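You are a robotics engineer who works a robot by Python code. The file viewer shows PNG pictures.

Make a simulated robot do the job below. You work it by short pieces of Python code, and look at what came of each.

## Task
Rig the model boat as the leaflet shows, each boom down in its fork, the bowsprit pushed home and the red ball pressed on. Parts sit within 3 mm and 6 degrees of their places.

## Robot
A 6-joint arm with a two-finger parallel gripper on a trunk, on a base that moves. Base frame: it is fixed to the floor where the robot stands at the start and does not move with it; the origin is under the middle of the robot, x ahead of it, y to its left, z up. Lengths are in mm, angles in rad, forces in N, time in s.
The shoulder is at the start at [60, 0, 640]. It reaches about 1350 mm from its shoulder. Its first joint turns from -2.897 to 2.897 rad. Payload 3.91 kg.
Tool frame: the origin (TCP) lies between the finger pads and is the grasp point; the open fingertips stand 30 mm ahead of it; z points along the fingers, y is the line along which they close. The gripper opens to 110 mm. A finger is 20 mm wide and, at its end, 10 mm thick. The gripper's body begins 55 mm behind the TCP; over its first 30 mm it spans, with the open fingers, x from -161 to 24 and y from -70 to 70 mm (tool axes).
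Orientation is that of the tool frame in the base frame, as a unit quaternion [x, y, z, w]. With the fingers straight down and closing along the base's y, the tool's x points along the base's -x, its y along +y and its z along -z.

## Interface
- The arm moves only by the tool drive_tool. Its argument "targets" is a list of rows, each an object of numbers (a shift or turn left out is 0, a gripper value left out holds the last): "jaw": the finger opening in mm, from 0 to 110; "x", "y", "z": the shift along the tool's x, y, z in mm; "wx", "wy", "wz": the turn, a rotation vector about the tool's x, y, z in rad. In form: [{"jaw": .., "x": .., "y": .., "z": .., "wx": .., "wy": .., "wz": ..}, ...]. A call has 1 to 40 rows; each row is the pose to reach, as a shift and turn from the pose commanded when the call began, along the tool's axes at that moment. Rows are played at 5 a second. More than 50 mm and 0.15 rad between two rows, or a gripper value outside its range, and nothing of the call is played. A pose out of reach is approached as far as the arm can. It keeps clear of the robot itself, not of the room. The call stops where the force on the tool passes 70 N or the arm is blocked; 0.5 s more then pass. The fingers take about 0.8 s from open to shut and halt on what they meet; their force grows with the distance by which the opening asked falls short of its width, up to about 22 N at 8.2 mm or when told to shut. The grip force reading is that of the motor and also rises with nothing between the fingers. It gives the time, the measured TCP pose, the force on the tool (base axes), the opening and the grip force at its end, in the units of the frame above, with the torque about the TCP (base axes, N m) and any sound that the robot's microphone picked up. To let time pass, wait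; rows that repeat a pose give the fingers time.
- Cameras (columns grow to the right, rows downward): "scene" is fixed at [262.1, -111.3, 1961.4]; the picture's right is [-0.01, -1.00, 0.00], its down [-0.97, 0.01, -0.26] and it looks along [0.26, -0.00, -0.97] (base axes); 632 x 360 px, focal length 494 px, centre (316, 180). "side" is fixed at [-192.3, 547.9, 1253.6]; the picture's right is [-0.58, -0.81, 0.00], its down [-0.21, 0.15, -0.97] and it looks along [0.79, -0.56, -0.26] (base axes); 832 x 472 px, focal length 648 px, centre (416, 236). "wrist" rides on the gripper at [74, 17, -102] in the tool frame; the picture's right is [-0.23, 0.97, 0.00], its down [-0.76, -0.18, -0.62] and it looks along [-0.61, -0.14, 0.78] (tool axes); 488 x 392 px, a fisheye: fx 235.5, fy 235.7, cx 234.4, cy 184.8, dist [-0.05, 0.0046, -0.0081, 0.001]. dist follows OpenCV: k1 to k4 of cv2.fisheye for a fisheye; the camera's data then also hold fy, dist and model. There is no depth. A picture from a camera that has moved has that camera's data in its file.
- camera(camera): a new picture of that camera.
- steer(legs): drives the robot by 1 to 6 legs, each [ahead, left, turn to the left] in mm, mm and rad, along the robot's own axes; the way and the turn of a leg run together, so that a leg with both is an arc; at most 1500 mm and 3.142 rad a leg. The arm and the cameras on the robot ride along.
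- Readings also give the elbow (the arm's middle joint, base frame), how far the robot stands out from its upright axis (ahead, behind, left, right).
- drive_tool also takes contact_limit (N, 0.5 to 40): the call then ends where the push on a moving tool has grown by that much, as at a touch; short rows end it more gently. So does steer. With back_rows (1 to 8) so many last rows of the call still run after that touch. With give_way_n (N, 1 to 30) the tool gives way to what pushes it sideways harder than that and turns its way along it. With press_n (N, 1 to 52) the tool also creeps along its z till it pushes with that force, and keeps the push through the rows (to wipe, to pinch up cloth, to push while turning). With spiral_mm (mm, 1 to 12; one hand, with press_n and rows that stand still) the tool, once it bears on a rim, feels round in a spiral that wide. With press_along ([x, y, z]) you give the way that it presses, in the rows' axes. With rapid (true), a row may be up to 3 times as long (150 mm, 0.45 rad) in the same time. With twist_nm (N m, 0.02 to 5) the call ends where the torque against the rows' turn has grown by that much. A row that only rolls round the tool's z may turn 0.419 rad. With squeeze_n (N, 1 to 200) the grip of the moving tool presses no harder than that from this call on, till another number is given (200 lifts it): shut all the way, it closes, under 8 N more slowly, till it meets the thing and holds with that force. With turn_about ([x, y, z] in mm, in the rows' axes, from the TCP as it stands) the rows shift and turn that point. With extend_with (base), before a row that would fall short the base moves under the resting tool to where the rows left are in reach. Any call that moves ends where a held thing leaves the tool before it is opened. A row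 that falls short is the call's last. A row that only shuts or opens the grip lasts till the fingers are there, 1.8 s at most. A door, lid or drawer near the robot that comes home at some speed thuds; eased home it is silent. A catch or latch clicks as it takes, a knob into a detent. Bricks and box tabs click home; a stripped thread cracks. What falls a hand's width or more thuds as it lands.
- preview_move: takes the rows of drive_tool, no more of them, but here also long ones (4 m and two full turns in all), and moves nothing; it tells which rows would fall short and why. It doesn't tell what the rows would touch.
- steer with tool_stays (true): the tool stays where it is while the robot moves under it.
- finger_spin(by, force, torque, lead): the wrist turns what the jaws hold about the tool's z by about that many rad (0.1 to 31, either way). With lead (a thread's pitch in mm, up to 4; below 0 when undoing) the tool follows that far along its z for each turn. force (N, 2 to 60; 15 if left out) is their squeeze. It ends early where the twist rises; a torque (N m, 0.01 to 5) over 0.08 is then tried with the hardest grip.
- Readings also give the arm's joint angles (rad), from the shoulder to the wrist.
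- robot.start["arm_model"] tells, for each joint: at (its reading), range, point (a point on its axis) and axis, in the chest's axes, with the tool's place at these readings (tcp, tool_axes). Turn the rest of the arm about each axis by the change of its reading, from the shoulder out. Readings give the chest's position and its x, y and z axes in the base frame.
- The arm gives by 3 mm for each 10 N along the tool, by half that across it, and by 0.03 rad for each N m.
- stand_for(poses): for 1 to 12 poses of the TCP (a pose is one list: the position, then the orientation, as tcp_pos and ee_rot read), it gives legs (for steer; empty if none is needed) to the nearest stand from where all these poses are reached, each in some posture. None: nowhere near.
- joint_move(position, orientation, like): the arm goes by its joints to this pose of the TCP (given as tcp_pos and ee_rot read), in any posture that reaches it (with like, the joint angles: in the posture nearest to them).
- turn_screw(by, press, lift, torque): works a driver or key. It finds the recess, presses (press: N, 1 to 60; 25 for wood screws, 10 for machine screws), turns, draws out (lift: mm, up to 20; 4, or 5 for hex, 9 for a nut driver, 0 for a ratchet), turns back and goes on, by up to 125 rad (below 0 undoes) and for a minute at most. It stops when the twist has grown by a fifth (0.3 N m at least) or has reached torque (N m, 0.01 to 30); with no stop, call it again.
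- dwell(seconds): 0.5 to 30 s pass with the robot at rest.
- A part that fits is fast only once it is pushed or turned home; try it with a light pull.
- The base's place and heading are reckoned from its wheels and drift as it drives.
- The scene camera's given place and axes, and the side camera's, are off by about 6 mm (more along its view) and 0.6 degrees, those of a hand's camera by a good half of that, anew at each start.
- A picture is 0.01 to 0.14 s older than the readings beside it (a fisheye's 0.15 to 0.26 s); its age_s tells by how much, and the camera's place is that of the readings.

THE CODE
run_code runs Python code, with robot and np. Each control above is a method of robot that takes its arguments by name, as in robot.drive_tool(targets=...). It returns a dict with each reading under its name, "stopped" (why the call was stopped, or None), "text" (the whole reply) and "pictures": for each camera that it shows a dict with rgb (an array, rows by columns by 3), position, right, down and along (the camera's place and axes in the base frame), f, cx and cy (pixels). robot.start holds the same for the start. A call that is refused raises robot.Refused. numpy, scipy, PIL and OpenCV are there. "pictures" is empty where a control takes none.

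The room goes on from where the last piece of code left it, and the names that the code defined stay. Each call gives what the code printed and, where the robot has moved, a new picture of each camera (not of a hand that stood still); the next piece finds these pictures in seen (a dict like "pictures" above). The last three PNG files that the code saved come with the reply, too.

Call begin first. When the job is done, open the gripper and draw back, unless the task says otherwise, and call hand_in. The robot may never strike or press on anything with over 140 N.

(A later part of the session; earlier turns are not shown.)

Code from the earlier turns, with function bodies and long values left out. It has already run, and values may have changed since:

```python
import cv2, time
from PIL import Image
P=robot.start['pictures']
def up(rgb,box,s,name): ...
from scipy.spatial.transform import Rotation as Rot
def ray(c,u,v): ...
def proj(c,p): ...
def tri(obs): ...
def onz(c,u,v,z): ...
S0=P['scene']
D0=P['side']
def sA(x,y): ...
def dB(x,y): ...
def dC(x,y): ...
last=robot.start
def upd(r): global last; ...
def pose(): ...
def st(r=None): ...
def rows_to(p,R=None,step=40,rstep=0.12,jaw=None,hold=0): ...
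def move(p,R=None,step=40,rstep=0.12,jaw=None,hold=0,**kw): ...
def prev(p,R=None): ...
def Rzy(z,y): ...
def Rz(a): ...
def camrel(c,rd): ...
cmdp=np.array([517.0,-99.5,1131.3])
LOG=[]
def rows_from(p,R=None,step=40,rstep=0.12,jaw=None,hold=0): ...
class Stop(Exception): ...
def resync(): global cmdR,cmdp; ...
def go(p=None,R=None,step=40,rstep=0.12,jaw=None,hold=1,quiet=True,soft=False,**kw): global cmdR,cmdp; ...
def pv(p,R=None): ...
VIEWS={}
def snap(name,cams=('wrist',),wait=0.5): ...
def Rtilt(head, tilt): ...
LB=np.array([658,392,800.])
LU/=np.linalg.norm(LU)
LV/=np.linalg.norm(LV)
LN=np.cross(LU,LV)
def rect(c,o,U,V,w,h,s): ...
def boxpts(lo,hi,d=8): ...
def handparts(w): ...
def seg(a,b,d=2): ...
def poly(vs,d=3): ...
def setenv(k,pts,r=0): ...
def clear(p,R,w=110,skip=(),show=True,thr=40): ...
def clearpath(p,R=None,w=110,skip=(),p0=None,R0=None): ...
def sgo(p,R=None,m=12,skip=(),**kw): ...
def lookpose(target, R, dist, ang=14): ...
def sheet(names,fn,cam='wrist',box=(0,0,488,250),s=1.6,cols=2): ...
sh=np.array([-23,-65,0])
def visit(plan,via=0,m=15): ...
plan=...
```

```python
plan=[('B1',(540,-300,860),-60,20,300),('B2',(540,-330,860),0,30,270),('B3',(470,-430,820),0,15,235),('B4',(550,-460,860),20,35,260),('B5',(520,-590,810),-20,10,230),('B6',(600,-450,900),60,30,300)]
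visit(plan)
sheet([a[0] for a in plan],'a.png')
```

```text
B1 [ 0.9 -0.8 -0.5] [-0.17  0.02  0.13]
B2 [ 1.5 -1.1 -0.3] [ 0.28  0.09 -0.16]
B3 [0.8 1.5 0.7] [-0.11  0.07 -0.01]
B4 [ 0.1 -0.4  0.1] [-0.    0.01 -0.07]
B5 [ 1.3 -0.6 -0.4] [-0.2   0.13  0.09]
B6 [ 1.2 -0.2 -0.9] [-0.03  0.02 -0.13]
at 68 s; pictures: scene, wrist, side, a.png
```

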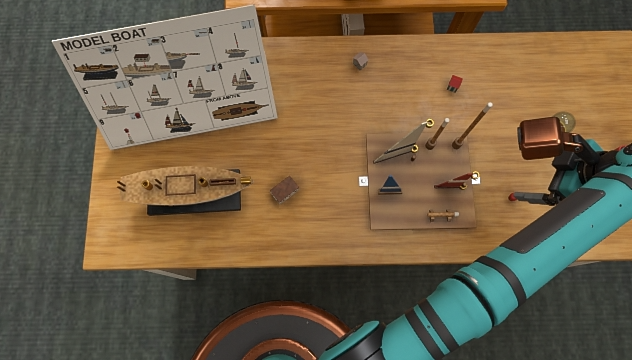

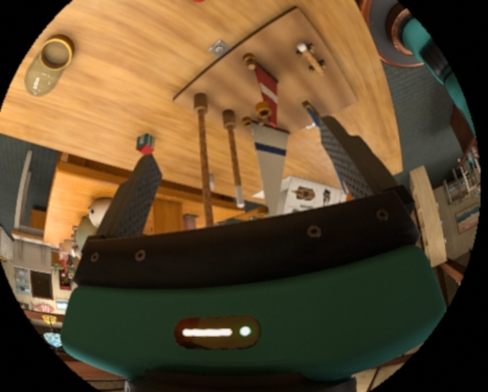

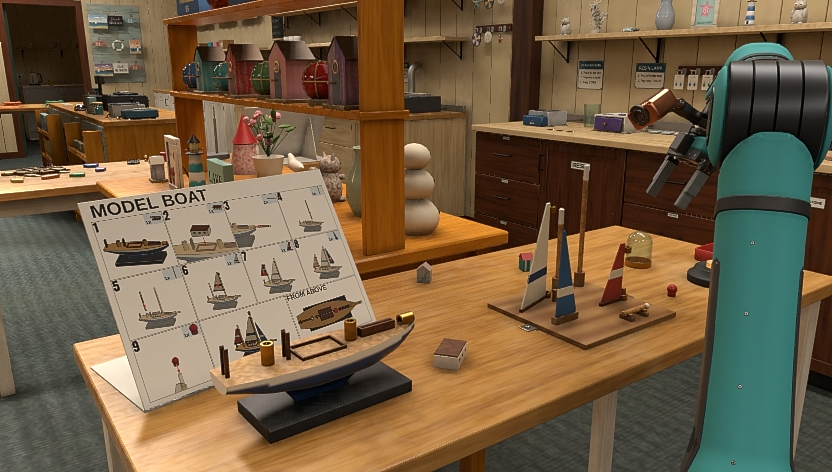

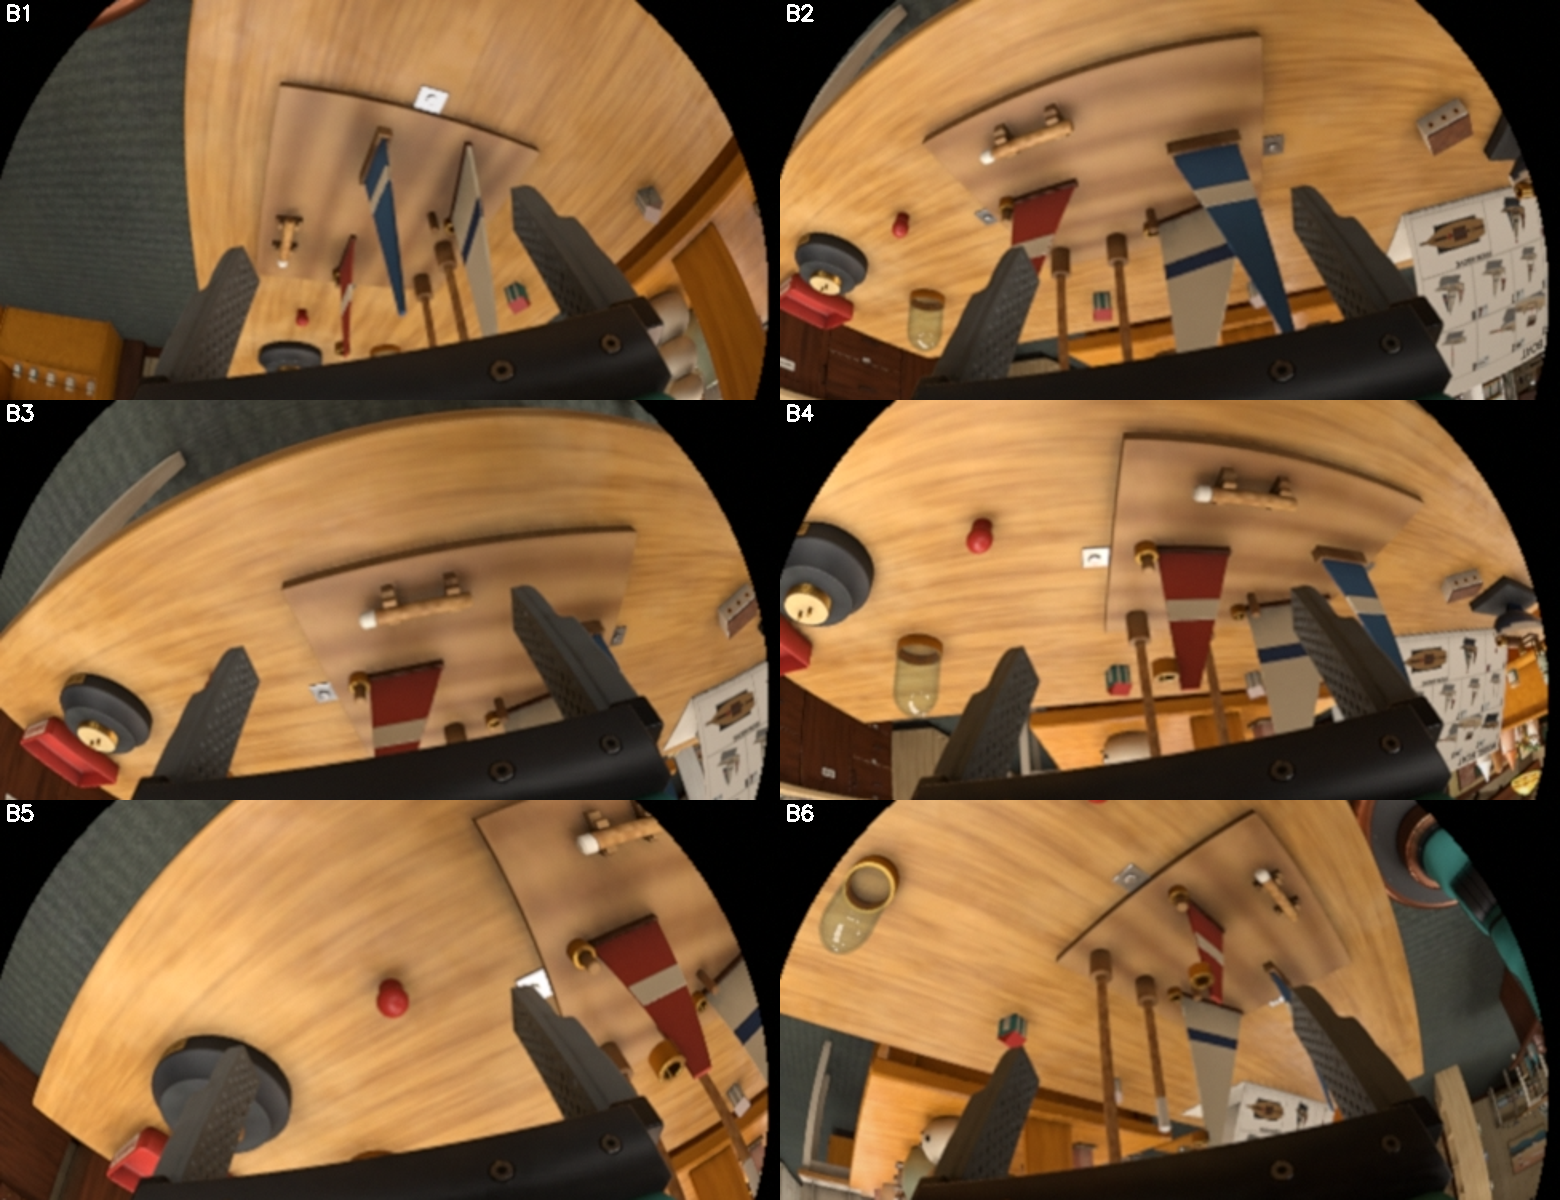

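```python
src=r'''
import numpy as np, cv2
from scipy.spatial.transform import Rotation as Rot
from scipy.optimize import least_squares
from scipy.sparse import lil_matrix
def mkcam(base,pos,Rc):
    c=dict(base); c['position']=pos; c['right']=Rc[:,0]; c['down']=Rc[:,1]; c['along']=Rc[:,2]; return c
def camR(c):
    M=np.stack([c['right'],c['down'],c['along']],1); u,_,vt=np.linalg.svd(M); return u@vt
def rv(w): return Rot.from_rotvec(w).as_matrix()
'''
exec(src)
# nominal hand-eye from the readings
ts=[];Rs=[]
for n,v in VIEWS.items():
    ts.append(v['mR'].T@(v['wrist']['position']-v['mp'])); Rs.append(v['mR'].T@camR(v['wrist']))
HEt=np.mean(ts,0); HER=Rot.from_matrix(Rs).mean().as_matrix(); print(HEt,np.std(ts,0)); print(HER)
HEt0,HER0=HEt.copy(),HER.copy()
print('mp-cmd',np.mean([v['mp']-v['cmdp'] for v in VIEWS.values()],0),np.std([v['mp']-v['cmdp'] for v in VIEWS.values()],0))
print('cam-cmd',np.std([v['wrist']['position']-v['cmdp']-v['cmdR']@HEt for v in VIEWS.values()],0))
print('corr',[np.corrcoef([(v['wrist']['position']-v['cmdp']-v['cmdR']@HEt)[i] for v in VIEWS.values()],[(v['mp']-v['cmdp'])[i] for v in VIEWS.values()])[0,1] for i in range(3)])
def wcam(n):
    v=VIEWS[n]; p=v.get('ep',v['cmdp']); R=v.get('eR',v['cmdR'])
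    return mkcam(v['wrist'],p+R@HEt,R@HER)
FIX={'scene':(S0['position'].astype(float),camR(S0)),'side':(D0['position'].astype(float),camR(D0))}
def fcam(n,k):
    base=VIEWS[n][k] if n else P[k]
    return mkcam(base,*FIX[k])
def cam(key):
    n,k=key
    return wcam(n) if k=='wrist' else fcam(n,k)
MASK=np.zeros((392,488),np.uint8)
cv2.circle(MASK,(234,185),236,1,-1)
cv2.fillPoly(MASK,[np.array([(0,391),(60,300),(78,240),(90,228),(116,182),(126,176),(136,152),(153,149),(166,172),(149,228),(230,217),(344,197),(316,148),(316,112),(335,110),(353,131),(365,132),(395,180),(408,181),(420,200),(425,245),(487,391)])],0)
im=VIEWS['H3']['wrist']['rgb'].copy(); im[MASK==0]//=3
Image.fromarray(im).resize((976,784)).save('a.png')
```

```text
[  73.257    16.7463 -102.019 ] [0.9399 0.9144 0.883 ]
[[-0.2273 -0.7617 -0.6067]
 [ 0.9738 -0.1778 -0.1416]
 [ 0.     -0.623   0.7822]]
mp-cmd [ 0.5911 -0.5646 -0.2936] [0.7725 1.026  0.7371]
cam-cmd [0.6609 0.8366 0.7913]
corr [np.float64(0.1857917683685433), np.float64(0.510951070287416), np.float64(0.37387317800071224)]
at 68 s; pictures: a.png
```

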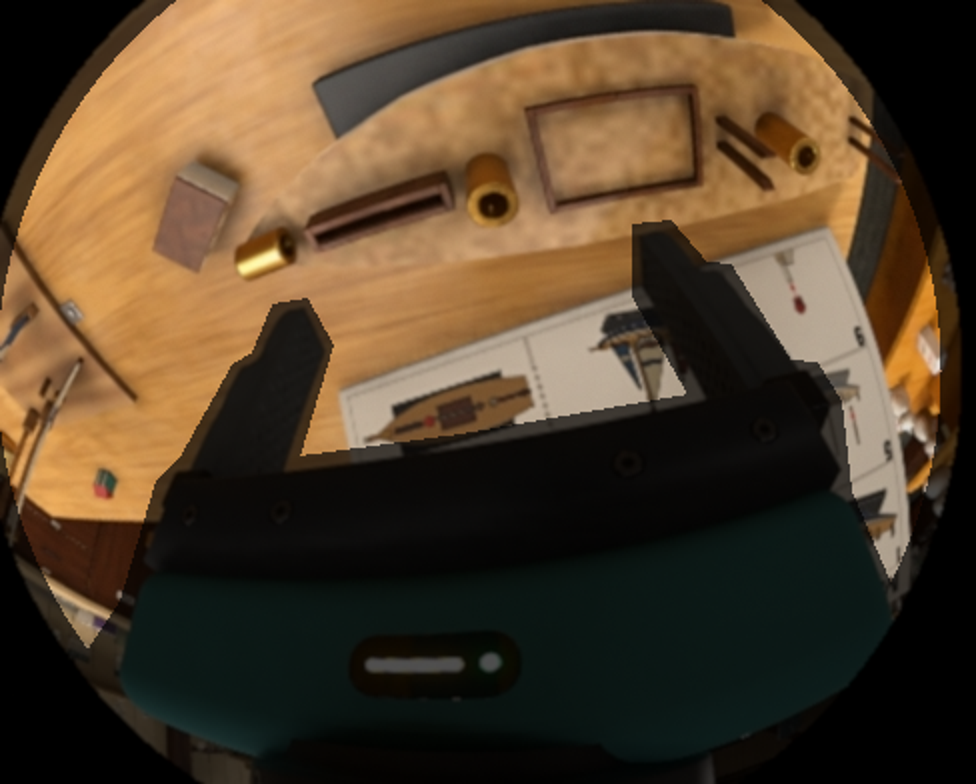

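```python
def ortho(c,o,U,V,w,h,s,mask=None,gray=False):
    uu,vv=np.meshgrid(np.arange(0,w,1/s),np.arange(0,h,1/s))
    pts=np.asarray(o,float)+uu[...,None]*np.asarray(U,float)+vv[...,None]*np.asarray(V,float)
    m=proj(c,pts).astype(np.float32)
    rgb=c['rgb']
    src=np.log(rgb.astype(np.float32).mean(2)+25) if gray else rgb
    im=cv2.remap(src,m[...,0],m[...,1],cv2.INTER_CUBIC)
    if not gray: return im
    mk=mask if mask is not None else np.ones(rgb.shape[:2],np.uint8)
    ok=cv2.remap(mk,m[...,0],m[...,1],cv2.INTER_NEAREST)*(((pts-c['position'])@c['along'])>0)
    gx=np.gradient(m,axis=1)*s;gy=np.gradient(m,axis=0)*s
    J=np.stack([gx,gy],-1); sv=np.linalg.svd(J[::4,::4],compute_uv=False)[...,1]
    res=cv2.resize(sv,(m.shape[1],m.shape[0]))
    return im,ok.astype(np.uint8),res
def tracks(keys,o,U,V,w,h,s,grid,half,search,s1,s2,minres,thr=0.8,minstd=0.008):
    o=np.array(o,float);U=np.array(U,float);V=np.array(V,float)
    D={}
    for k in keys:
        c=cam(k); im,ok,res=ortho(c,o,U,V,w,h,s,MASK if k[1]=='wrist' else None,True)
        okf=ok.astype(np.float32)
        g=lambda sg: cv2.GaussianBlur(im*okf,(0,0),sg*s)/(cv2.GaussianBlur(okf,(0,0),sg*s)+1e-6)
        hp=((g(s1)-g(s2))*okf).astype(np.float32)
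        ok=cv2.erode(ok,np.ones((2*int(half*s)+5,)*2,np.uint8),borderValue=0)
        D[k]=(hp,ok,res,c)
    H=int(half*s);S=int(search*s);out=[]
    for y in range(H+S,int(h*s)-H-S-1,int(grid*s)):
        for x in range(H+S,int(w*s)-H-S-1,int(grid*s)):
            ks=[k for k in keys if D[k][1][y,x] and D[k][2][y,x]>minres]
            if len(ks)<2: continue
            ks.sort(key=lambda k:-D[k][2][y,x]); best=None
            for ref in ks[:3]:
                T=D[ref][0][y-H:y+H+1,x-H:x+H+1]
                if T.std()<minstd: continue
                gy,gx=np.gradient(T);A=np.array([[(gx*gx).sum(),(gx*gy).sum()],[(gx*gy).sum(),(gy*gy).sum()]]);ev,evec=np.linalg.eigh(A)
                Wp=evec@np.diag(np.sqrt(ev/ev[1]))@evec.T
                obs=[]
                for k in ks:
                    if k==ref: dx=dy=0
                    else:
                        I=D[k][0][y-H-S:y+H+S+1,x-H-S:x+H+S+1]
                        r=cv2.matchTemplate(I,T,cv2.TM_CCOEFF_NORMED);j,i=np.unravel_index(r.argmax(),r.shape)
                        if r[j,i]<thr or min(i,j)<1 or max(i,j)>=2*S: continue
                        gq=np.array([r[j,i+1]-r[j,i-1],r[j+1,i]-r[j-1,i]])/2
                        hxy=(r[j+1,i+1]+r[j-1,i-1]-r[j+1,i-1]-r[j-1,i+1])/4
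                        Hq=np.array([[r[j,i+1]+r[j,i-1]-2*r[j,i],hxy],[hxy,r[j+1,i]+r[j-1,i]-2*r[j,i]]])
                        d=-np.linalg.solve(Hq-1e-9*np.eye(2),gq)
                        if np.abs(d).max()>1.5: continue
                        dx,dy=i-S+d[0],j-S+d[1]
                        if not D[k][1][int(y+dy),int(x+dx)]: continue
                    X=o+U*(x+dx)/s+V*(y+dy)/s;c=D[k][3];px=proj(c,X)
                    J=np.stack([proj(c,X+U)-px,proj(c,X+V)-px],1)
                    Wm=Wp@np.linalg.inv(J); Wm/=max(np.linalg.svd(Wm)[1][0],1e-9)
                    Wm*=min(1,1.0)
                    obs.append((k,px,Wm))
                if best is None or len(obs)>len(best): best=obs
            if best and len(best)>=3: out.append((o+U*x/s+V*y/s,best))
    return out
def mktracks(search):
    wk=[(n,'wrist') for n in VIEWS if 'wrist' in VIEWS[n] and VIEWS[n]['jaw']>105]
    fk=[('B6','scene'),('B6','side')]
    t1=tracks(wk+fk,LB-10*LU-10*LV,LU,LV,440,320,1.5,20,14,search,1.2,6,0.25,0.8,0.05)
    t2=tracks([k for k in wk if k[0][0]!='L' and k[0]!='H0'],(490,10,ZD),(1,0,0),(0,1,0),115,340,2,7,7,search*0.7,0.8,4,0.5,0.82)
    t3=tracks(wk+fk,(370,-900,ZT),(1,0,0),(0,1,0),550,1330,1,30,22,search,1.2,7,0.3,0.75,0.004)
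    print(len(t1),len(t2),len(t3),sum(len(t[1]) for t in t1+t2+t3))
    return [t+(0,) for t in t1]+[t+(1,) for t in t2]+[t+(2,) for t in t3]
ZD=882;ZT=798
t0=time.time();TR=mktracks(8);print(time.time()-t0)
```

```text
199 432 268 4584
66.60281777381897
at 68 s; pictures: none, as the robot has not moved
```

```python
import scipy.sparse as sp, scipy.sparse.linalg as spl
def BA(TR,sp_pos=0.6,sp_rot=0.06,iters=15,sig=0.15):
    global HEt,HER,ZD,ZT,LB,LU,LV,LN
    keys=sorted({k for t in TR for k,_,_ in t[1]})
    wn=[k[0] for k in keys if k[1]=='wrist']
    ix={n:6+6*i for i,n in enumerate(wn)}; o=6+6*len(wn); ix['scene']=o; ix['side']=o+6; ipl=o+12; ipt=ipl+5
    x=np.zeros(ipt+3*len(TR)); x[ipt:]=np.concatenate([t[0] for t in TR]); x[ipl]=ZD;x[ipl+1]=ZT
    F0={'scene':(S0['position'].astype(float),camR(S0)),'side':(D0['position'].astype(float),camR(D0))}
    grp={k:[] for k in keys}
    for i,t in enumerate(TR):
        for k,px,W in t[1]: grp[k].append((i,px,W))
    grp={k:(np.array([a[0] for a in g]),np.array([a[1] for a in g]),np.array([a[2] for a in g])) for k,g in grp.items()}
    def getc(k,x):
        if k[1]=='wrist':
            v=VIEWS[k[0]];d=x[ix[k[0]]:ix[k[0]]+6];p=v['cmdp']+d[:3];R=rv(d[3:]/1000)@v['cmdR']
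            return mkcam(v['wrist'],p+R@(HEt0+x[:3]),R@rv(x[3:6]/1000)@HER0)
        d=x[ix[k[1]]:ix[k[1]]+6];return mkcam(P[k[1]],F0[k[1]][0]+d[:3],rv(d[3:]/1000)@F0[k[1]][1])
    def res(k,x,X):
        i,px,W=grp[k];return np.einsum('nij,nj->ni',W,proj(getc(k,x),X)-px)/sig
    typ=np.array([t[2] for t in TR])
    for it in range(iters):
        rows=[];cols=[];vals=[];rr=[];n=0;X=x[ipt:].reshape(-1,3);alle=[]
        def add(r,c,v): rows.append(np.ravel(r));cols.append(np.ravel(c));vals.append(np.ravel(v))
        cs=max(1.5,12*0.6**it)
        for k in keys:
            i=grp[k][0];r=res(k,x,X[i]);e=np.linalg.norm(r,axis=1);alle.append(e*sig);w=1/np.sqrt(1+(e/cs)**2)
            ri=n+np.arange(r.size).reshape(-1,2)
            ps=list(range(6))+list(range(ix[k[0]],ix[k[0]]+6)) if k[1]=='wrist' else list(range(ix[k[1]],ix[k[1]]+6))
            for j in ps:
                x2=x.copy();x2[j]+=1e-3;add(ri,np.full(r.size,j),(res(k,x2,X[i])-r)*1e3*w[:,None])
            for j in range(3):
                X2=X[i].copy();X2[:,j]+=1e-3;add(ri,np.repeat(ipt+3*i+j,2),(res(k,x,X2)-r)*1e3*w[:,None])
            rr.append((r*w[:,None]).ravel());n+=r.size
        for i in range(len(TR)):
            if typ[i]==0:
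                a,b=(X[i]-LB)@LU/300,(X[i]-LB)@LV/300;r=(X[i]-LB)@LN-x[ipl+2]-a*x[ipl+3]-b*x[ipl+4]
                c=list(ipt+3*i+np.arange(3))+[ipl+2,ipl+3,ipl+4];v=list(LN)+[-1,-a,-b]
            else:
                j=ipl+typ[i]-1;r=X[i,2]-x[j];c=[ipt+3*i+2,j];v=[1,-1]
            w=1/0.15/np.sqrt(1+(r/(0.25*cs))**2);add([n]*len(c),c,np.array(v)*w);rr.append([r*w]);n+=1
        pr=[(range(0,3),4),(range(3,6),8)]
        for nme in wn: pr+=[(range(ix[nme],ix[nme]+3),sp_pos),(range(ix[nme]+3,ix[nme]+6),np.radians(sp_rot)*1000)]
        for k in ('scene','side'): pr+=[(range(ix[k],ix[k]+3),10),(range(ix[k]+3,ix[k]+6),15)]
        for rg,s in pr:
            for j in rg: add([n],[j],[1/s]);rr.append([x[j]/s]);n+=1
        J=sp.csr_matrix((np.concatenate(vals),(np.concatenate(rows),np.concatenate(cols))),shape=(n,len(x)));r=np.concatenate(rr)
        Hs=(J.T@J+1e-3*sp.eye(len(x))).tocsc();dx=spl.spsolve(Hs,-J.T@r);x+=dx
    alle=np.concatenate(alle);print('median err',np.median(alle),'inl',(alle<0.4).mean())
    HEt=HEt0+x[:3];HER=rv(x[3:6]/1000)@HER0;print('HE',HEt,np.degrees(x[3:6]/1000))
    cov=np.array([spl.spsolve(Hs,np.eye(len(x))[j])[j] for j in range(6)]);print('sd',np.sqrt(cov))
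    for nme in wn:
        v=VIEWS[nme];d=x[ix[nme]:ix[nme]+6];v['ep']=v['cmdp']+d[:3];v['eR']=rv(d[3:]/1000)@v['cmdR']
        print(nme,len(grp[(nme,'wrist')][0]),d[:3].round(2),np.degrees(d[3:]/1000).round(2),' meas',(v['mp']-v['cmdp']).round(1))
    for k in ('scene','side'):
        d=x[ix[k]:ix[k]+6];FIX[k]=(F0[k][0]+d[:3],rv(d[3:]/1000)@F0[k][1]);print(k,d[:3],np.degrees(d[3:]/1000))
    ZD,ZT=x[ipl],x[ipl+1];print('deck',ZD,'table',ZT,'leaf',x[ipl+2:ipl+5])
    a=LB+LN*x[ipl+2];u=LU*300+LN*x[ipl+3];vv=LV*300+LN*x[ipl+4]
    LB=a;LU=u/np.linalg.norm(u);vv-=LU*(LU@vv);LV=vv/np.linalg.norm(vv);LN=np.cross(LU,LV)
    return x[ipt:].reshape(-1,3)
XP=BA(TR)
```

```text
median err 0.10468684318664631 inl 0.8270069808027923
HE [  72.2769   16.0872 -101.7855] [-0.244  -0.2383  0.3862]
sd [0.2147 0.2124 0.4192 0.303  0.3695 0.4749]
B1 53 [-0.47  0.31 -0.98] [-0.04  0.03  0.12]  meas [ 0.9 -0.8 -0.5]
B2 92 [ 0.41 -0.19  0.28] [ 0.12 -0.01 -0.18]  meas [ 1.5 -1.1 -0.3]
B3 49 [0.41 0.09 0.31] [-0.07 -0.   -0.04]  meas [0.8 1.5 0.7]
B4 48 [0.12 0.14 0.59] [-0.01 -0.06  0.  ]  meas [ 0.1 -0.4  0.1]
B5 31 [-0.31 -0.37  0.1 ] [-0.04 -0.01  0.04]  meas [ 1.3 -0.6 -0.4]
B6 32 [-0.05 -0.46 -0.71] [ 0.    0.03 -0.05]  meas [ 1.2 -0.2 -0.9]
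C1 63 [ 0.2   0.25 -0.25] [ 0.03 -0.03  0.05]  meas [-0.3 -0.2 -0.5]
C2 72 [ 0.46  0.25 -0.08] [-0.09  0.06 -0.01]  meas [-0.   0.5 -0.2]
H0 141 [-0.37 -0.28  0.65] [-0.06 -0.07 -0.09]  meas [-0.4 -1.2  0.2]
H1 268 [ 0.24 -0.87  0.74] [-0.04 -0.   -0.04]  meas [ 0.5 -0.7 -0.6]
H10 110 [-0.51  0.24  0.18] [ 0.14 -0.06 -0.02]  meas [ 0.3 -0.7 -1.2]
H2 360 [0.34 0.18 0.29] [-0.15 -0.15 -0.12]  meas [1.6 0.4 0.8]
H3 414 [ 0.47 -0.95 -0.25] [ 0.03  0.06 -0.07]  meas [ 0.7 -3.2 -0.4]
H4 286 [0.03 0.04 0.46] [-0.08 -0.02  0.04]  meas [ 0.3 -0.5  0.3]
H5 341 [-0.54  0.43  0.56] [-0.25  0.21  0.15]  meas [ 1.3 -0.3  0.4]
H6 261 [-0.05  0.17  0.69] [-0.1   0.26 -0.05]  meas [ 0.3 -1.3 -0.4]
H7 346 [-0.2   0.29  0.31] [0.01 0.11 0.07]  meas [-0.7 -0.6 -0.1]
H8 364 [-0.23 -0.42 -0.62] [-0.03 -0.09 -0.03]  meas [ 0.7 -2.2 -0.2]
H9 315 [-0.02 -0.19 -0.1 ] [-0.09 -0.07  0.06]  meas [-0.1 -0.1  1. ]
L1 102 [ 0.56  1.45 -0.66] [ 0.02 -0.02  0.01]  meas [ 2.7  1.6 -0.8]
L2 120 [ 0.6  -0.81 -1.09] [-0.02  0.02  0.01]  meas [ 0.1 -1.1 -2.5]
L3 105 [-1.1   0.68 -0.43] [0.09 0.1  0.08]  meas [ 0.5 -1.1 -1. ]
scene [1.1481 0.0003 2.4095] [ 0.2122  0.1863 -0.166 ]
side [ 4.8278  1.9026 -1.8103] [-0.0938 -0.0596  0.1513]
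deck 882.4731246175581 table 800.5719026292478 leaf [ 4.8414 -1.1455 -5.0066]
at 68 s; pictures: none, as the robot has not moved
```

```python
TR=mktracks(4); XP=BA(TR)
def topview(key,x0,y0,w,h,z,s):
    # picture: right = -y, down = -x ; (x0,y0) top-left corner
    return ortho(cam(key),(x0,y0,z),(0,-1,0),(-1,0,0),w,h,s)
def grid(im,x0,y0,s,d=10,col=(0,255,255)):
    im=im.copy();h,w=im.shape[:2]
    for y in np.arange(np.floor(y0/d)*d,y0-w/s,-d):
        u=int(round((y0-y)*s));cv2.line(im,(u,0),(u,8),col,1);cv2.putText(im,'%d'%y,(u-10,20),0,0.35,col,1)
    for x in np.arange(np.floor(x0/d)*d,x0-h/s,-d):
        v=int(round((x0-x)*s));cv2.line(im,(0,v),(8,v),col,1);cv2.putText(im,'%d'%x,(10,v+4),0,0.35,col,1)
    return im
ims=[grid(topview((n,'wrist'),590,340,330,85,ZD,4.5),590,340,4.5) for n in ('H2','H7','H8')]
Image.fromarray(np.vstack(ims)).save('a.png')
```

```text
214 391 232 4347
median err 0.09402699665766599 inl 0.8868184955141477
HE [  72.1476   16.0237 -101.7851] [-0.255  -0.2305  0.3703]
sd [0.2154 0.2129 0.4207 0.2993 0.3689 0.4723]
B1 41 [-0.49  0.39 -1.07] [-0.03  0.04  0.06]  meas [ 0.9 -0.8 -0.5]
B2 101 [ 0.42 -0.17  0.08] [ 0.13 -0.03 -0.19]  meas [ 1.5 -1.1 -0.3]
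B3 46 [0.3  0.03 0.47] [-0.09  0.   -0.04]  meas [0.8 1.5 0.7]
B4 39 [ 0.05 -0.15  0.67] [-0.01 -0.05 -0.01]  meas [ 0.1 -0.4  0.1]
B5 26 [-0.2  -0.66 -0.01] [-0.05 -0.02  0.05]  meas [ 1.3 -0.6 -0.4]
B6 19 [-0.21  0.26 -0.18] [ 0.02  0.02 -0.04]  meas [ 1.2 -0.2 -0.9]
C1 59 [ 0.24  0.07 -0.16] [ 0.02 -0.02  0.05]  meas [-0.3 -0.2 -0.5]
C2 57 [ 0.26  0.14 -0.24] [-0.08 -0.01  0.05]  meas [-0.   0.5 -0.2]
H0 140 [-0.3  -0.27  0.66] [-0.06 -0.02 -0.07]  meas [-0.4 -1.2  0.2]
H1 266 [ 0.28 -0.89  0.74] [-0.03  0.02 -0.03]  meas [ 0.5 -0.7 -0.6]
H10 112 [-0.41 -0.03 -0.01] [ 0.2  -0.07  0.01]  meas [ 0.3 -0.7 -1.2]
H2 347 [0.34 0.25 0.35] [-0.16 -0.13 -0.11]  meas [1.6 0.4 0.8]
H3 360 [ 0.5  -0.87 -0.25] [ 0.04  0.07 -0.09]  meas [ 0.7 -3.2 -0.4]
H4 254 [0.07 0.07 0.48] [-0.09 -0.02  0.01]  meas [ 0.3 -0.5  0.3]
H5 350 [-0.49  0.33  0.59] [-0.23  0.2   0.15]  meas [ 1.3 -0.3  0.4]
H6 245 [-0.07  0.08  0.68] [-0.09  0.25 -0.05]  meas [ 0.3 -1.3 -0.4]
H7 333 [-0.17  0.29  0.36] [0.01 0.11 0.06]  meas [-0.7 -0.6 -0.1]
H8 341 [-0.2  -0.36 -0.6 ] [-0.03 -0.08 -0.02]  meas [ 0.7 -2.2 -0.2]
H9 239 [ 0.09 -0.1  -0.03] [-0.09 -0.03  0.06]  meas [-0.1 -0.1  1. ]
L1 103 [ 0.51  1.56 -0.77] [ 0.02 -0.03 -0.  ]  meas [ 2.7  1.6 -0.8]
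L2 125 [ 0.52 -0.76 -1.18] [-0.01  0.02  0.02]  meas [ 0.1 -1.1 -2.5]
L3 107 [-1.06  0.78 -0.58] [0.1  0.11 0.08]  meas [ 0.5 -1.1 -1. ]
scene [1.6471 0.3029 2.767 ] [ 0.1906  0.2074 -0.1474]
side [ 4.5564  2.169  -2.4975] [-0.1059 -0.0968  0.1497]
deck 882.5579265495086 table 800.3635576676612 leaf [ 0.0637 -0.1213 -0.1151]
at 68 s; pictures: a.png
```

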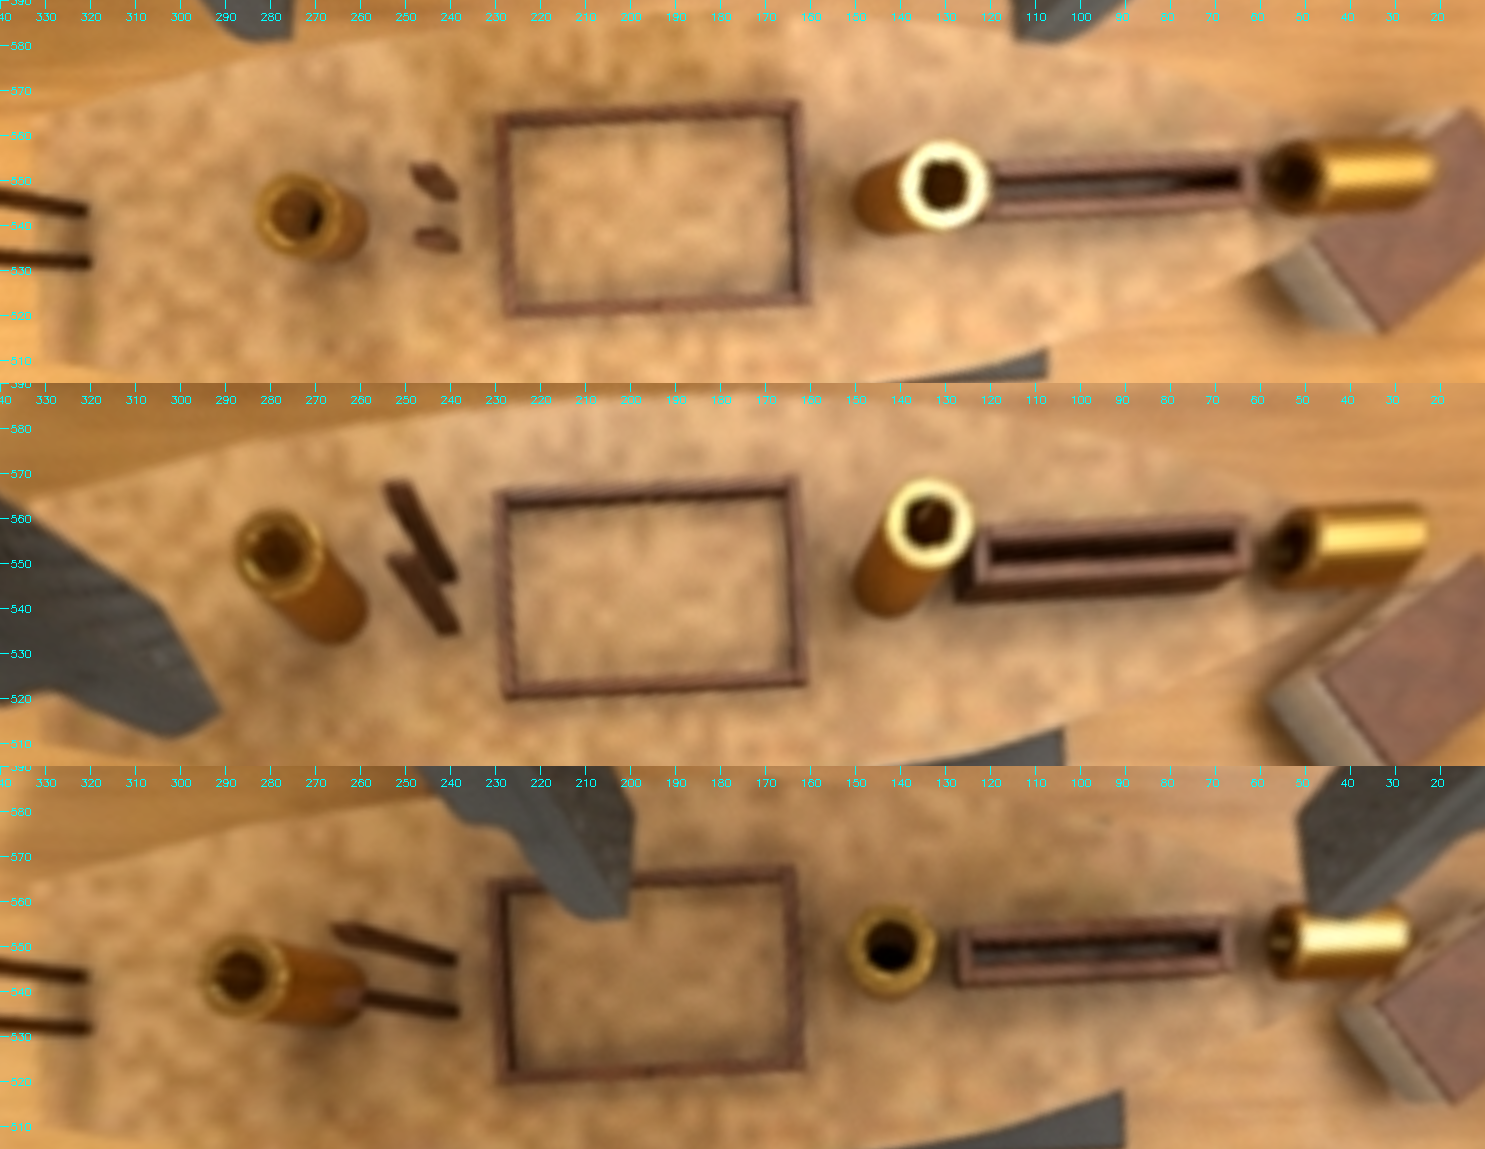

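```python
def tv(n,u,v,x0=590,y0=340,s=4.5,z=None,k='wrist'):
    c=cam((n,k));X=np.array([x0-v/s,y0-u/s,ZD if z is None else z]);px=proj(c,X);return (c,px[0],px[1])
np.set_printoptions(precision=2,suppress=True,linewidth=170)
FS=tri([tv('H2',944,185),tv('H7',929,139),tv('H8',891,185)]);print('fore',FS)
AS=tri([tv('H2',299,215),tv('H7',279,170),tv('H8',243,211)]);print('aft',AS)
print('fork far',tri([tv('H2',424,173),tv('H7',398,107),tv('H8',344,166)]))
print('fork near',tri([tv('H2',426,237),tv('H7',401,177),tv('H8',346,230)]))
print('frame',tri([tv('H2',495,115),tv('H7',494,109),tv('H8',487,115)]),tri([tv('H2',800,101),tv('H7',800,93),tv('H8',795,100)]),tri([tv('H2',809,303),tv('H7',807,297),tv('H8',804,303)]))
print('slot',tri([tv('H2',1256,148),tv('H7',1247,130),tv('H8',1232,148)]),tri([tv('H7',972,143),tv('H8',952,161)]),tri([tv('H7',975,200),tv('H8',955,220)]))
def crop(key,X,half,s,pts=(),segs=()):
    # virtual pinhole looking at X, world z up (or -x up when looking down); half in mm, s px/mm
    c=cam(key) if isinstance(key,tuple) else key
    X=np.array(X,float);a=X-c['position'];dist=np.linalg.norm(a);a/=dist
    upv=np.array([0,0,1.]) if abs(a[2])<0.93 else np.array([1.,0,0])
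    rt=np.cross(a,upv);rt/=np.linalg.norm(rt);dn=np.cross(a,rt)
    im=ortho(c,X-half*rt-half*dn,rt,dn,2*half,2*half,s).copy()
    vc=dict(position=c['position'],right=rt,down=dn,along=a,f=dist*s,cx=half*s,cy=half*s)
    for p in pts:
        for q in np.atleast_2d(proj(vc,p)):
            if np.abs(q).max()<5000: cv2.circle(im,(int(q[0]*16),int(q[1]*16)),12,(0,255,255),-1,cv2.LINE_AA,4)
    if isinstance(key,tuple): cv2.putText(im,str(key[0])+('' if key[1]=='wrist' else key[1]),(3,14),0,0.5,(255,255,255),1)
    return im,vc
VC=[]
def crops(keys,X,half,s,fn,pts=(),cols=4):
    global VC,VCinfo
    r=[crop(k,X,half,s,pts) for k in keys];ims=[a[0] for a in r];VC=[a[1] for a in r];VCinfo=(ims[0].shape[0],cols)
    while len(ims)%cols: ims.append(ims[0]*0)
    Image.fromarray(np.vstack([np.hstack(ims[i:i+cols]) for i in range(0,len(ims),cols)])).save(fn)
    return (VC,VCinfo)
def pk(sheetinfo,*uv):
    vc,(n,cols)=sheetinfo
    return tri([(vc[int(v//n)*cols+int(u//n)],u%n,v%n) for u,v in uv])
def circ(c,r,ax=(0,0,1),n=28):
    ax=np.array(ax,float);ax/=np.linalg.norm(ax);a=np.cross(ax,[1,0.01,0]);a/=np.linalg.norm(a);b=np.cross(ax,a);t=np.linspace(0,2*np.pi,n,endpoint=False)
    return np.array(c)+r*(np.cos(t)[:,None]*a+np.sin(t)[:,None]*b)
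W=lambda *ns:[(n,'wrist') for n in ns]
FS=FS[0];AS=AS[0]
HA=(FS-AS)*[1,1,0];HL=np.linalg.norm(HA);HA/=HL;HP=np.cross([0,0,1],HA);print(HL,HA,np.degrees(np.arctan2(HA[0],-HA[1])))
crops(W('H1','H2','H3','H4','H5','H7','H8','H9'),FS,15,12,'a.png',[circ(FS,8),circ(FS,4.5)])
crops(W('H1','H2','H3','H5','H6','H7','H8')+[('B6','side')],AS,15,12,'b.png',[circ(AS,8),circ(AS,4.5)])
sb=crops(W('H3','H4','H8','H9','H10','C2')+[('B6','side'),('B6','scene')],FS+HA*100-[0,0,16],22,8,'c.png')
```

```text
fore (array([545.17, 142.82, 911.24]), [0.34, 0.21, 0.54])
aft (array([539.85, 265.84, 910.48]), [0.03, 0.03, 0.03])
fork far (array([546.62, 240.47, 920.55]), [0.14, 0.18, 0.07])
fork near (array([535.07, 240.43, 919.39]), [0.06, 0.47, 0.47])
frame (array([563.44, 229.6 , 887.22]), [0.16, 0.24, 0.13]) (array([566.83, 163.11, 886.75]), [0.31, 0.27, 0.15]) (array([522.75, 161.22, 886.2 ]), [0.07, 0.21, 0.21])
slot (array([554.76,  71.74, 895.81]), [0.4, 0.34, 0.17]) (array([551.51, 129.63, 897.08]), [0.24, 0.24]) (array([539.41, 129.19, 897.81]), [0.09, 0.09])
123.13929253764286 [ 0.04 -1.    0.  ] 2.477461934141476
at 68 s; pictures: a.png, b.png, c.png
```

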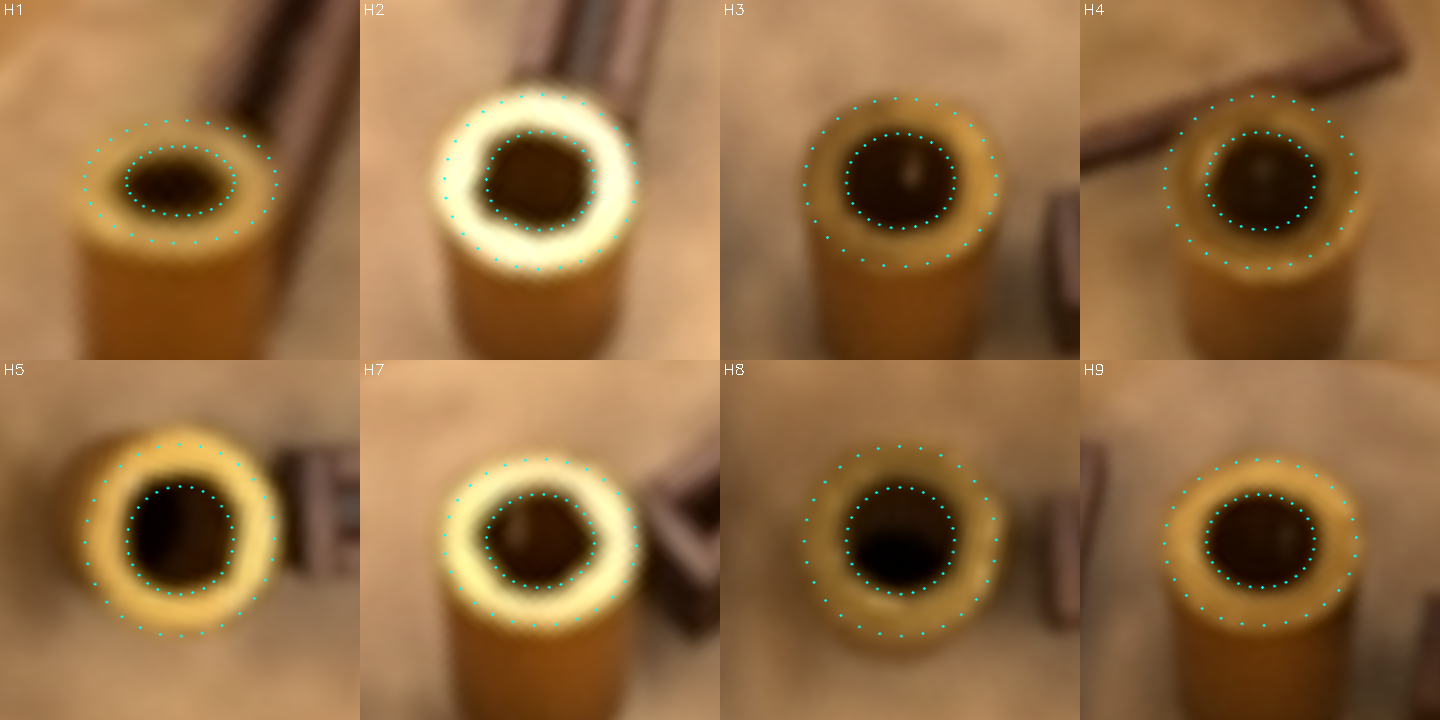

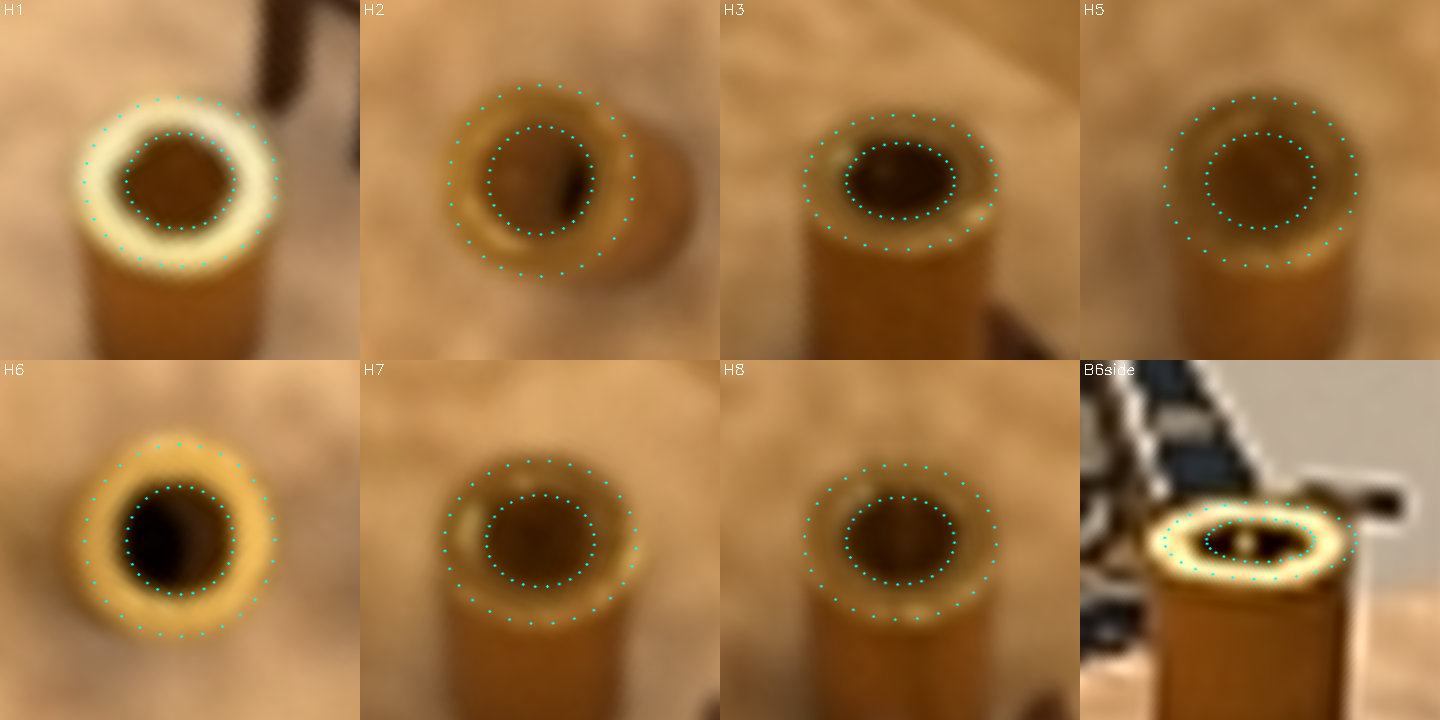

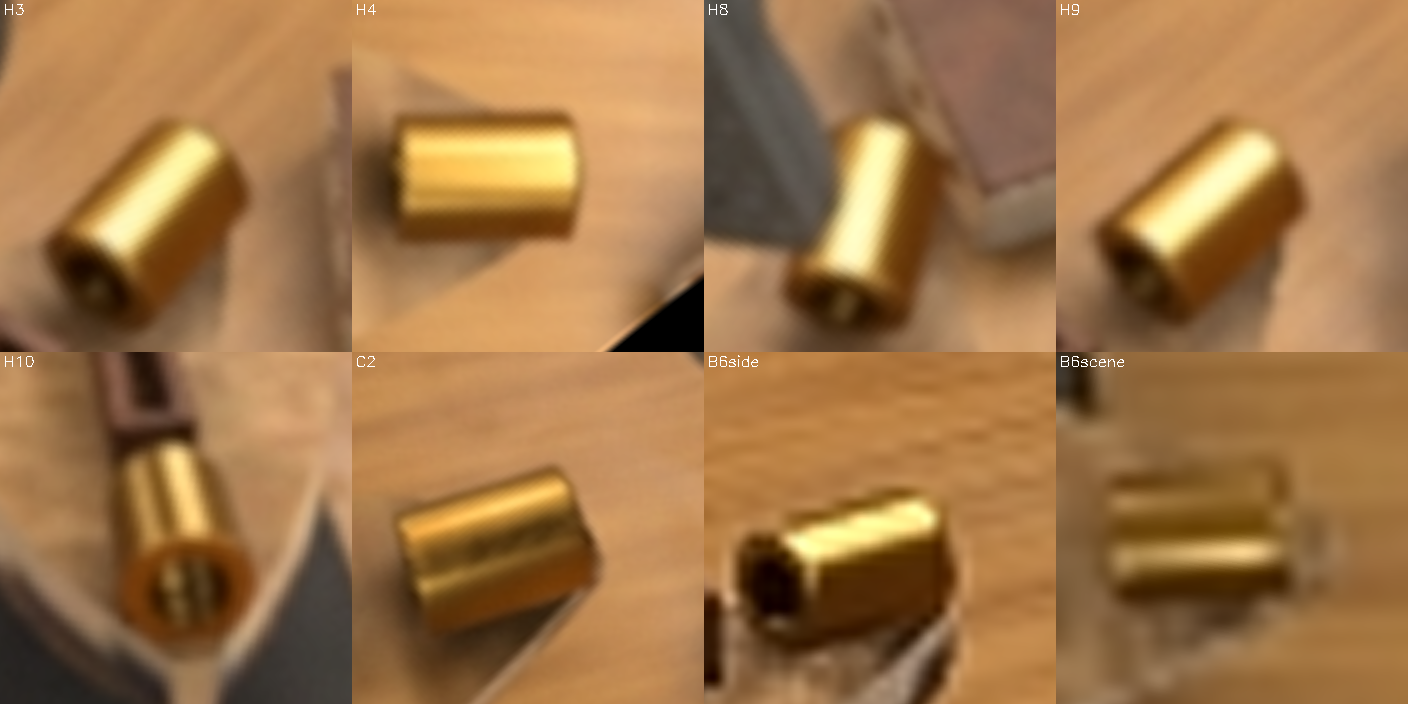

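```python
print('aft end',pk(sb,(100,280),(704+142,296),(1056+85,272),(704+72,352+237)))
a=pk(sb,(100,280),(704+142,296),(1056+85,272))[0]
print('fwd end',pk(sb,(187,352+240),(352+218,176),(352+222,352+168)))
FS=np.array([545.15,142.9,910.5]);AS=np.array([539.85,265.9,910.5])
def hp(a,b,z): return FS*[1,1,0]+HA*a+HP*b+np.array([0,0,z])
def hloc(X): X=np.array(X);return np.array([(X-FS)@HA,(X-FS)@HP,X[2]])
print(hloc(a), hloc(pk(sb,(187,352+240),(352+218,176),(352+222,352+168))[0]))
def boxe(a0,a1,b0,b1,z,f=None,d=2):
    f=f or hp
    c=[f(a0,b0,z),f(a1,b0,z),f(a1,b1,z),f(a0,b1,z)];return np.vstack([seg(c[i],c[(i+1)%4],d) for i in range(4)])
crops(W('H3','H4','H8','H9','H10','C2')+[('B6','side'),('H2','wrist')],FS+HA*97-[0,0,18],22,8,'a.png',[circ(hp(87,0,891),8,HA),circ(hp(109,0,891),8,HA),circ(hp(109,0,891),4.5,HA),circ(hp(87,0,891),4.5,HA)])
sc=crops(W('C1','C2','H9','H8','H7','H3')+[('B6','side'),('B6','scene')],(530,-40,815),45,4,'b.png')
```

```text
aft end (array([549.51,  58.48, 890.59]), [0.29, 0.52, 0.34, 0.08])
fwd end (array([550.66,  36.25, 890.43]), [0.47, 0.39, 0.72])
[ 84.68   0.78 890.34] [106.79   0.89 890.43]
at 68 s; pictures: a.png, b.png
```

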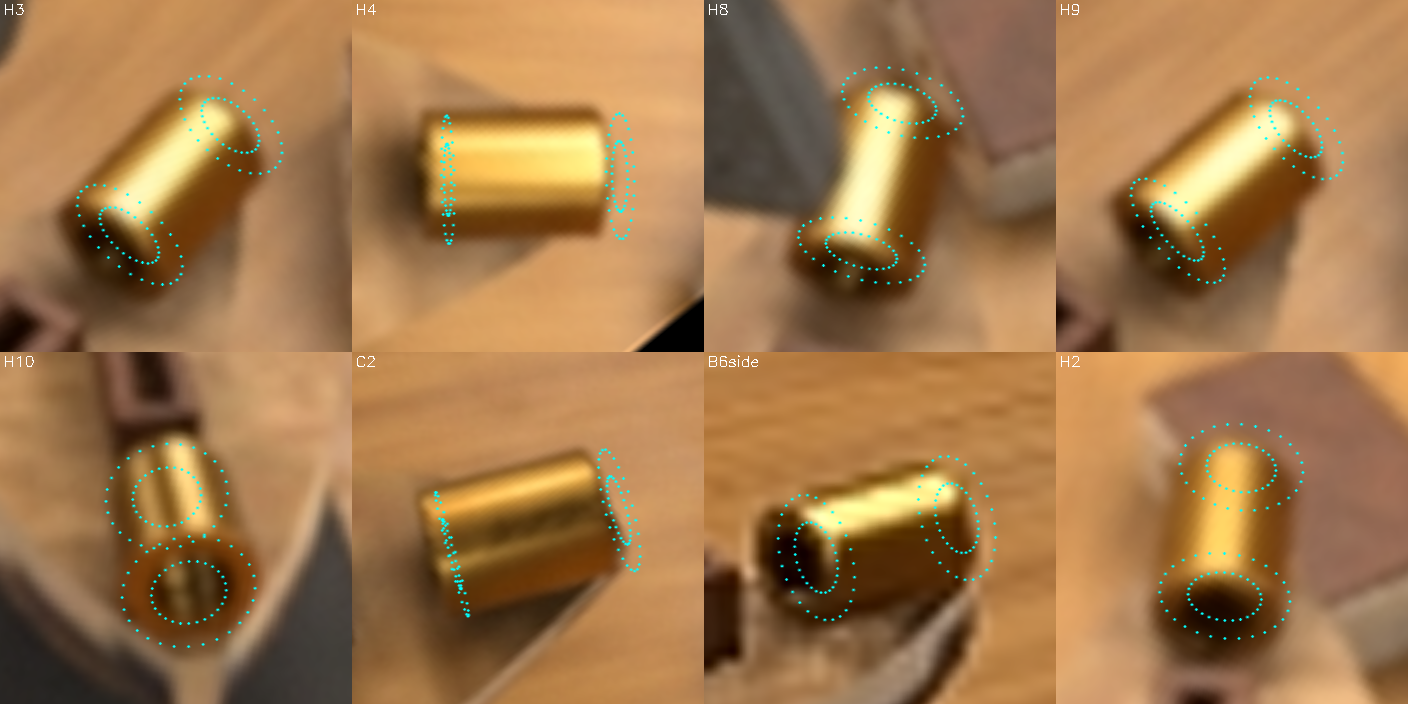

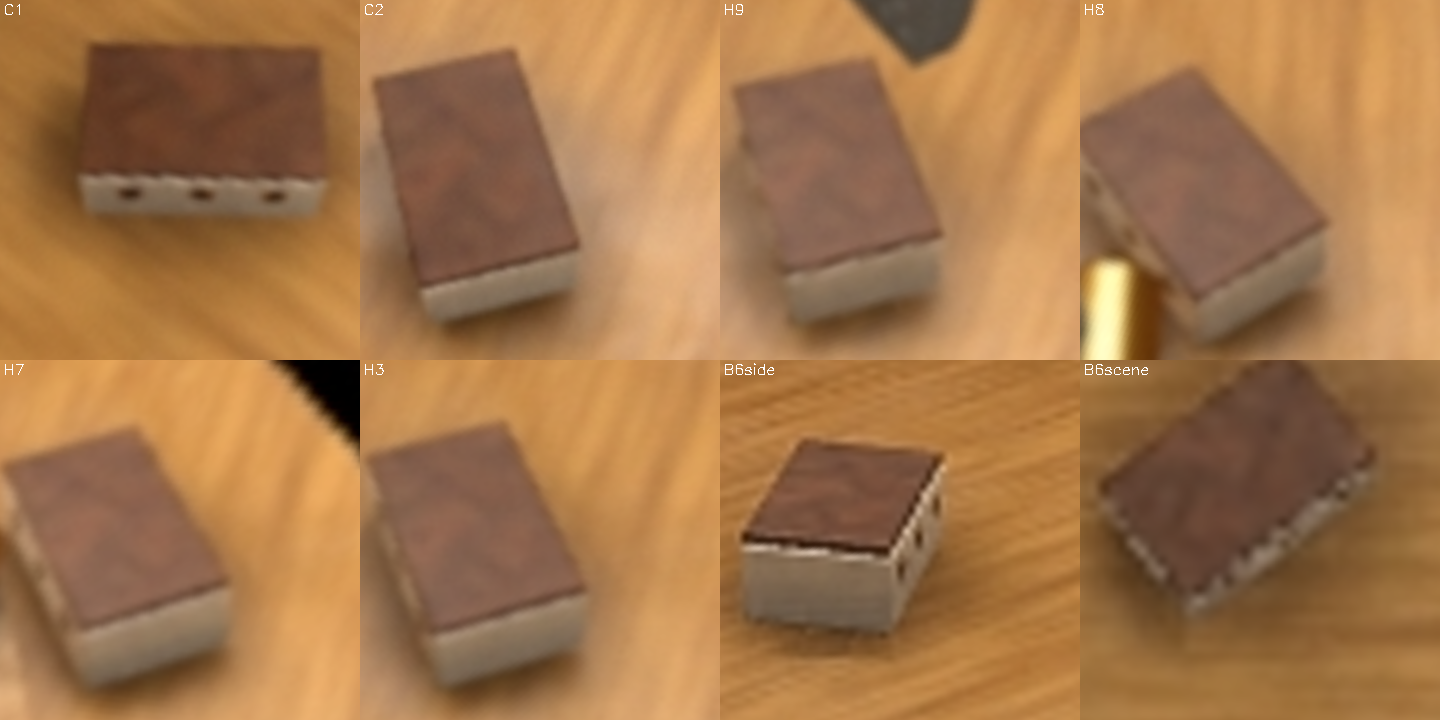

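```python
A_=pk(sc,(80,176),(578,243),(942,236),(1329,220),(893,549));B_=pk(sc,(90,44),(422,286),(786,270),(1197,297),(742,540))
C_=pk(sc,(320,48),(374,79),(733,89),(803,438));D_=pk(sc,(327,178),(514,48),(873,58),(1195,66),(945,455))
for q in (A_,B_,C_,D_):print(q)
A_,B_,C_,D_=A_[0],B_[0],C_[0],D_[0]
CC=(A_+B_+C_+D_)/4;CL=(D_-A_+C_-B_)/2;CW=(B_-A_+C_-D_)/2;print(CC,np.linalg.norm(CL),np.linalg.norm(CW),np.degrees(np.arctan2(CL[1],CL[0])),np.degrees(np.arctan2(CW[1],CW[0])))
ang=np.radians(2.65);HA=np.array([np.sin(ang),-np.cos(ang),0]);HP=np.cross([0,0,1],HA);FS=np.array([545.35,142.9,910.5]);AS=hp(-123.1,0,910.5);print(AS)
def hview(key,a0,a1,b,z,s):
    im=ortho(cam(key),hp(a0,b,z),HA,-HP,a1-a0,2*b,s).copy()
    for a in np.arange(np.ceil(a0/5)*5,a1,5):
        u=int(round((a-a0)*s));cv2.line(im,(u,0),(u,6),(0,255,255),1)
        if a%10==0: cv2.putText(im,'%d'%a,(u-10,18),0,0.35,(0,255,255),1)
    for bb in np.arange(-(b//5)*5,b,5):
        v=int(round((b-bb)*s));cv2.line(im,(0,v),(6,v),(0,255,255),1);cv2.putText(im,'%d'%bb,(8,v+4),0,0.35,(0,255,255),1)
    im[int(b*s),::4]=(0,255,255)
    return im
Image.fromarray(np.vstack([np.hstack([hview((n,'wrist'),-105,0,28,886.5,7) for n in ns]) for ns in (('H2','H5'),('H7','H3'))])).save('a.png')
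Image.fromarray(np.vstack([np.hstack([hview((n,'wrist'),0,90,14,896.5,8) for n in ns]) for ns in (('H2','H4'),('H8','H3'),('H9','H7'))])).save('b.png')
```

```text
(array([513.  , -23.13, 823.36]), [0.38, 0.95, 0.95, 0.24, 0.64])
(array([542.58,  -0.37, 823.09]), [0.41, 0.19, 0.5, 0.45, 0.79])
(array([578.26, -46.87, 824.  ]), [0.23, 0.09, 0.72, 0.58])
(array([548.85, -69.72, 823.32]), [0.63, 0.46, 0.36, 0.55, 0.56])
[545.67 -35.02 823.44] 58.702421184942125 37.282774503238095 -52.45935254289358 37.718684708564126
[539.66 265.87 910.5 ]
at 68 s; pictures: a.png, b.png
```

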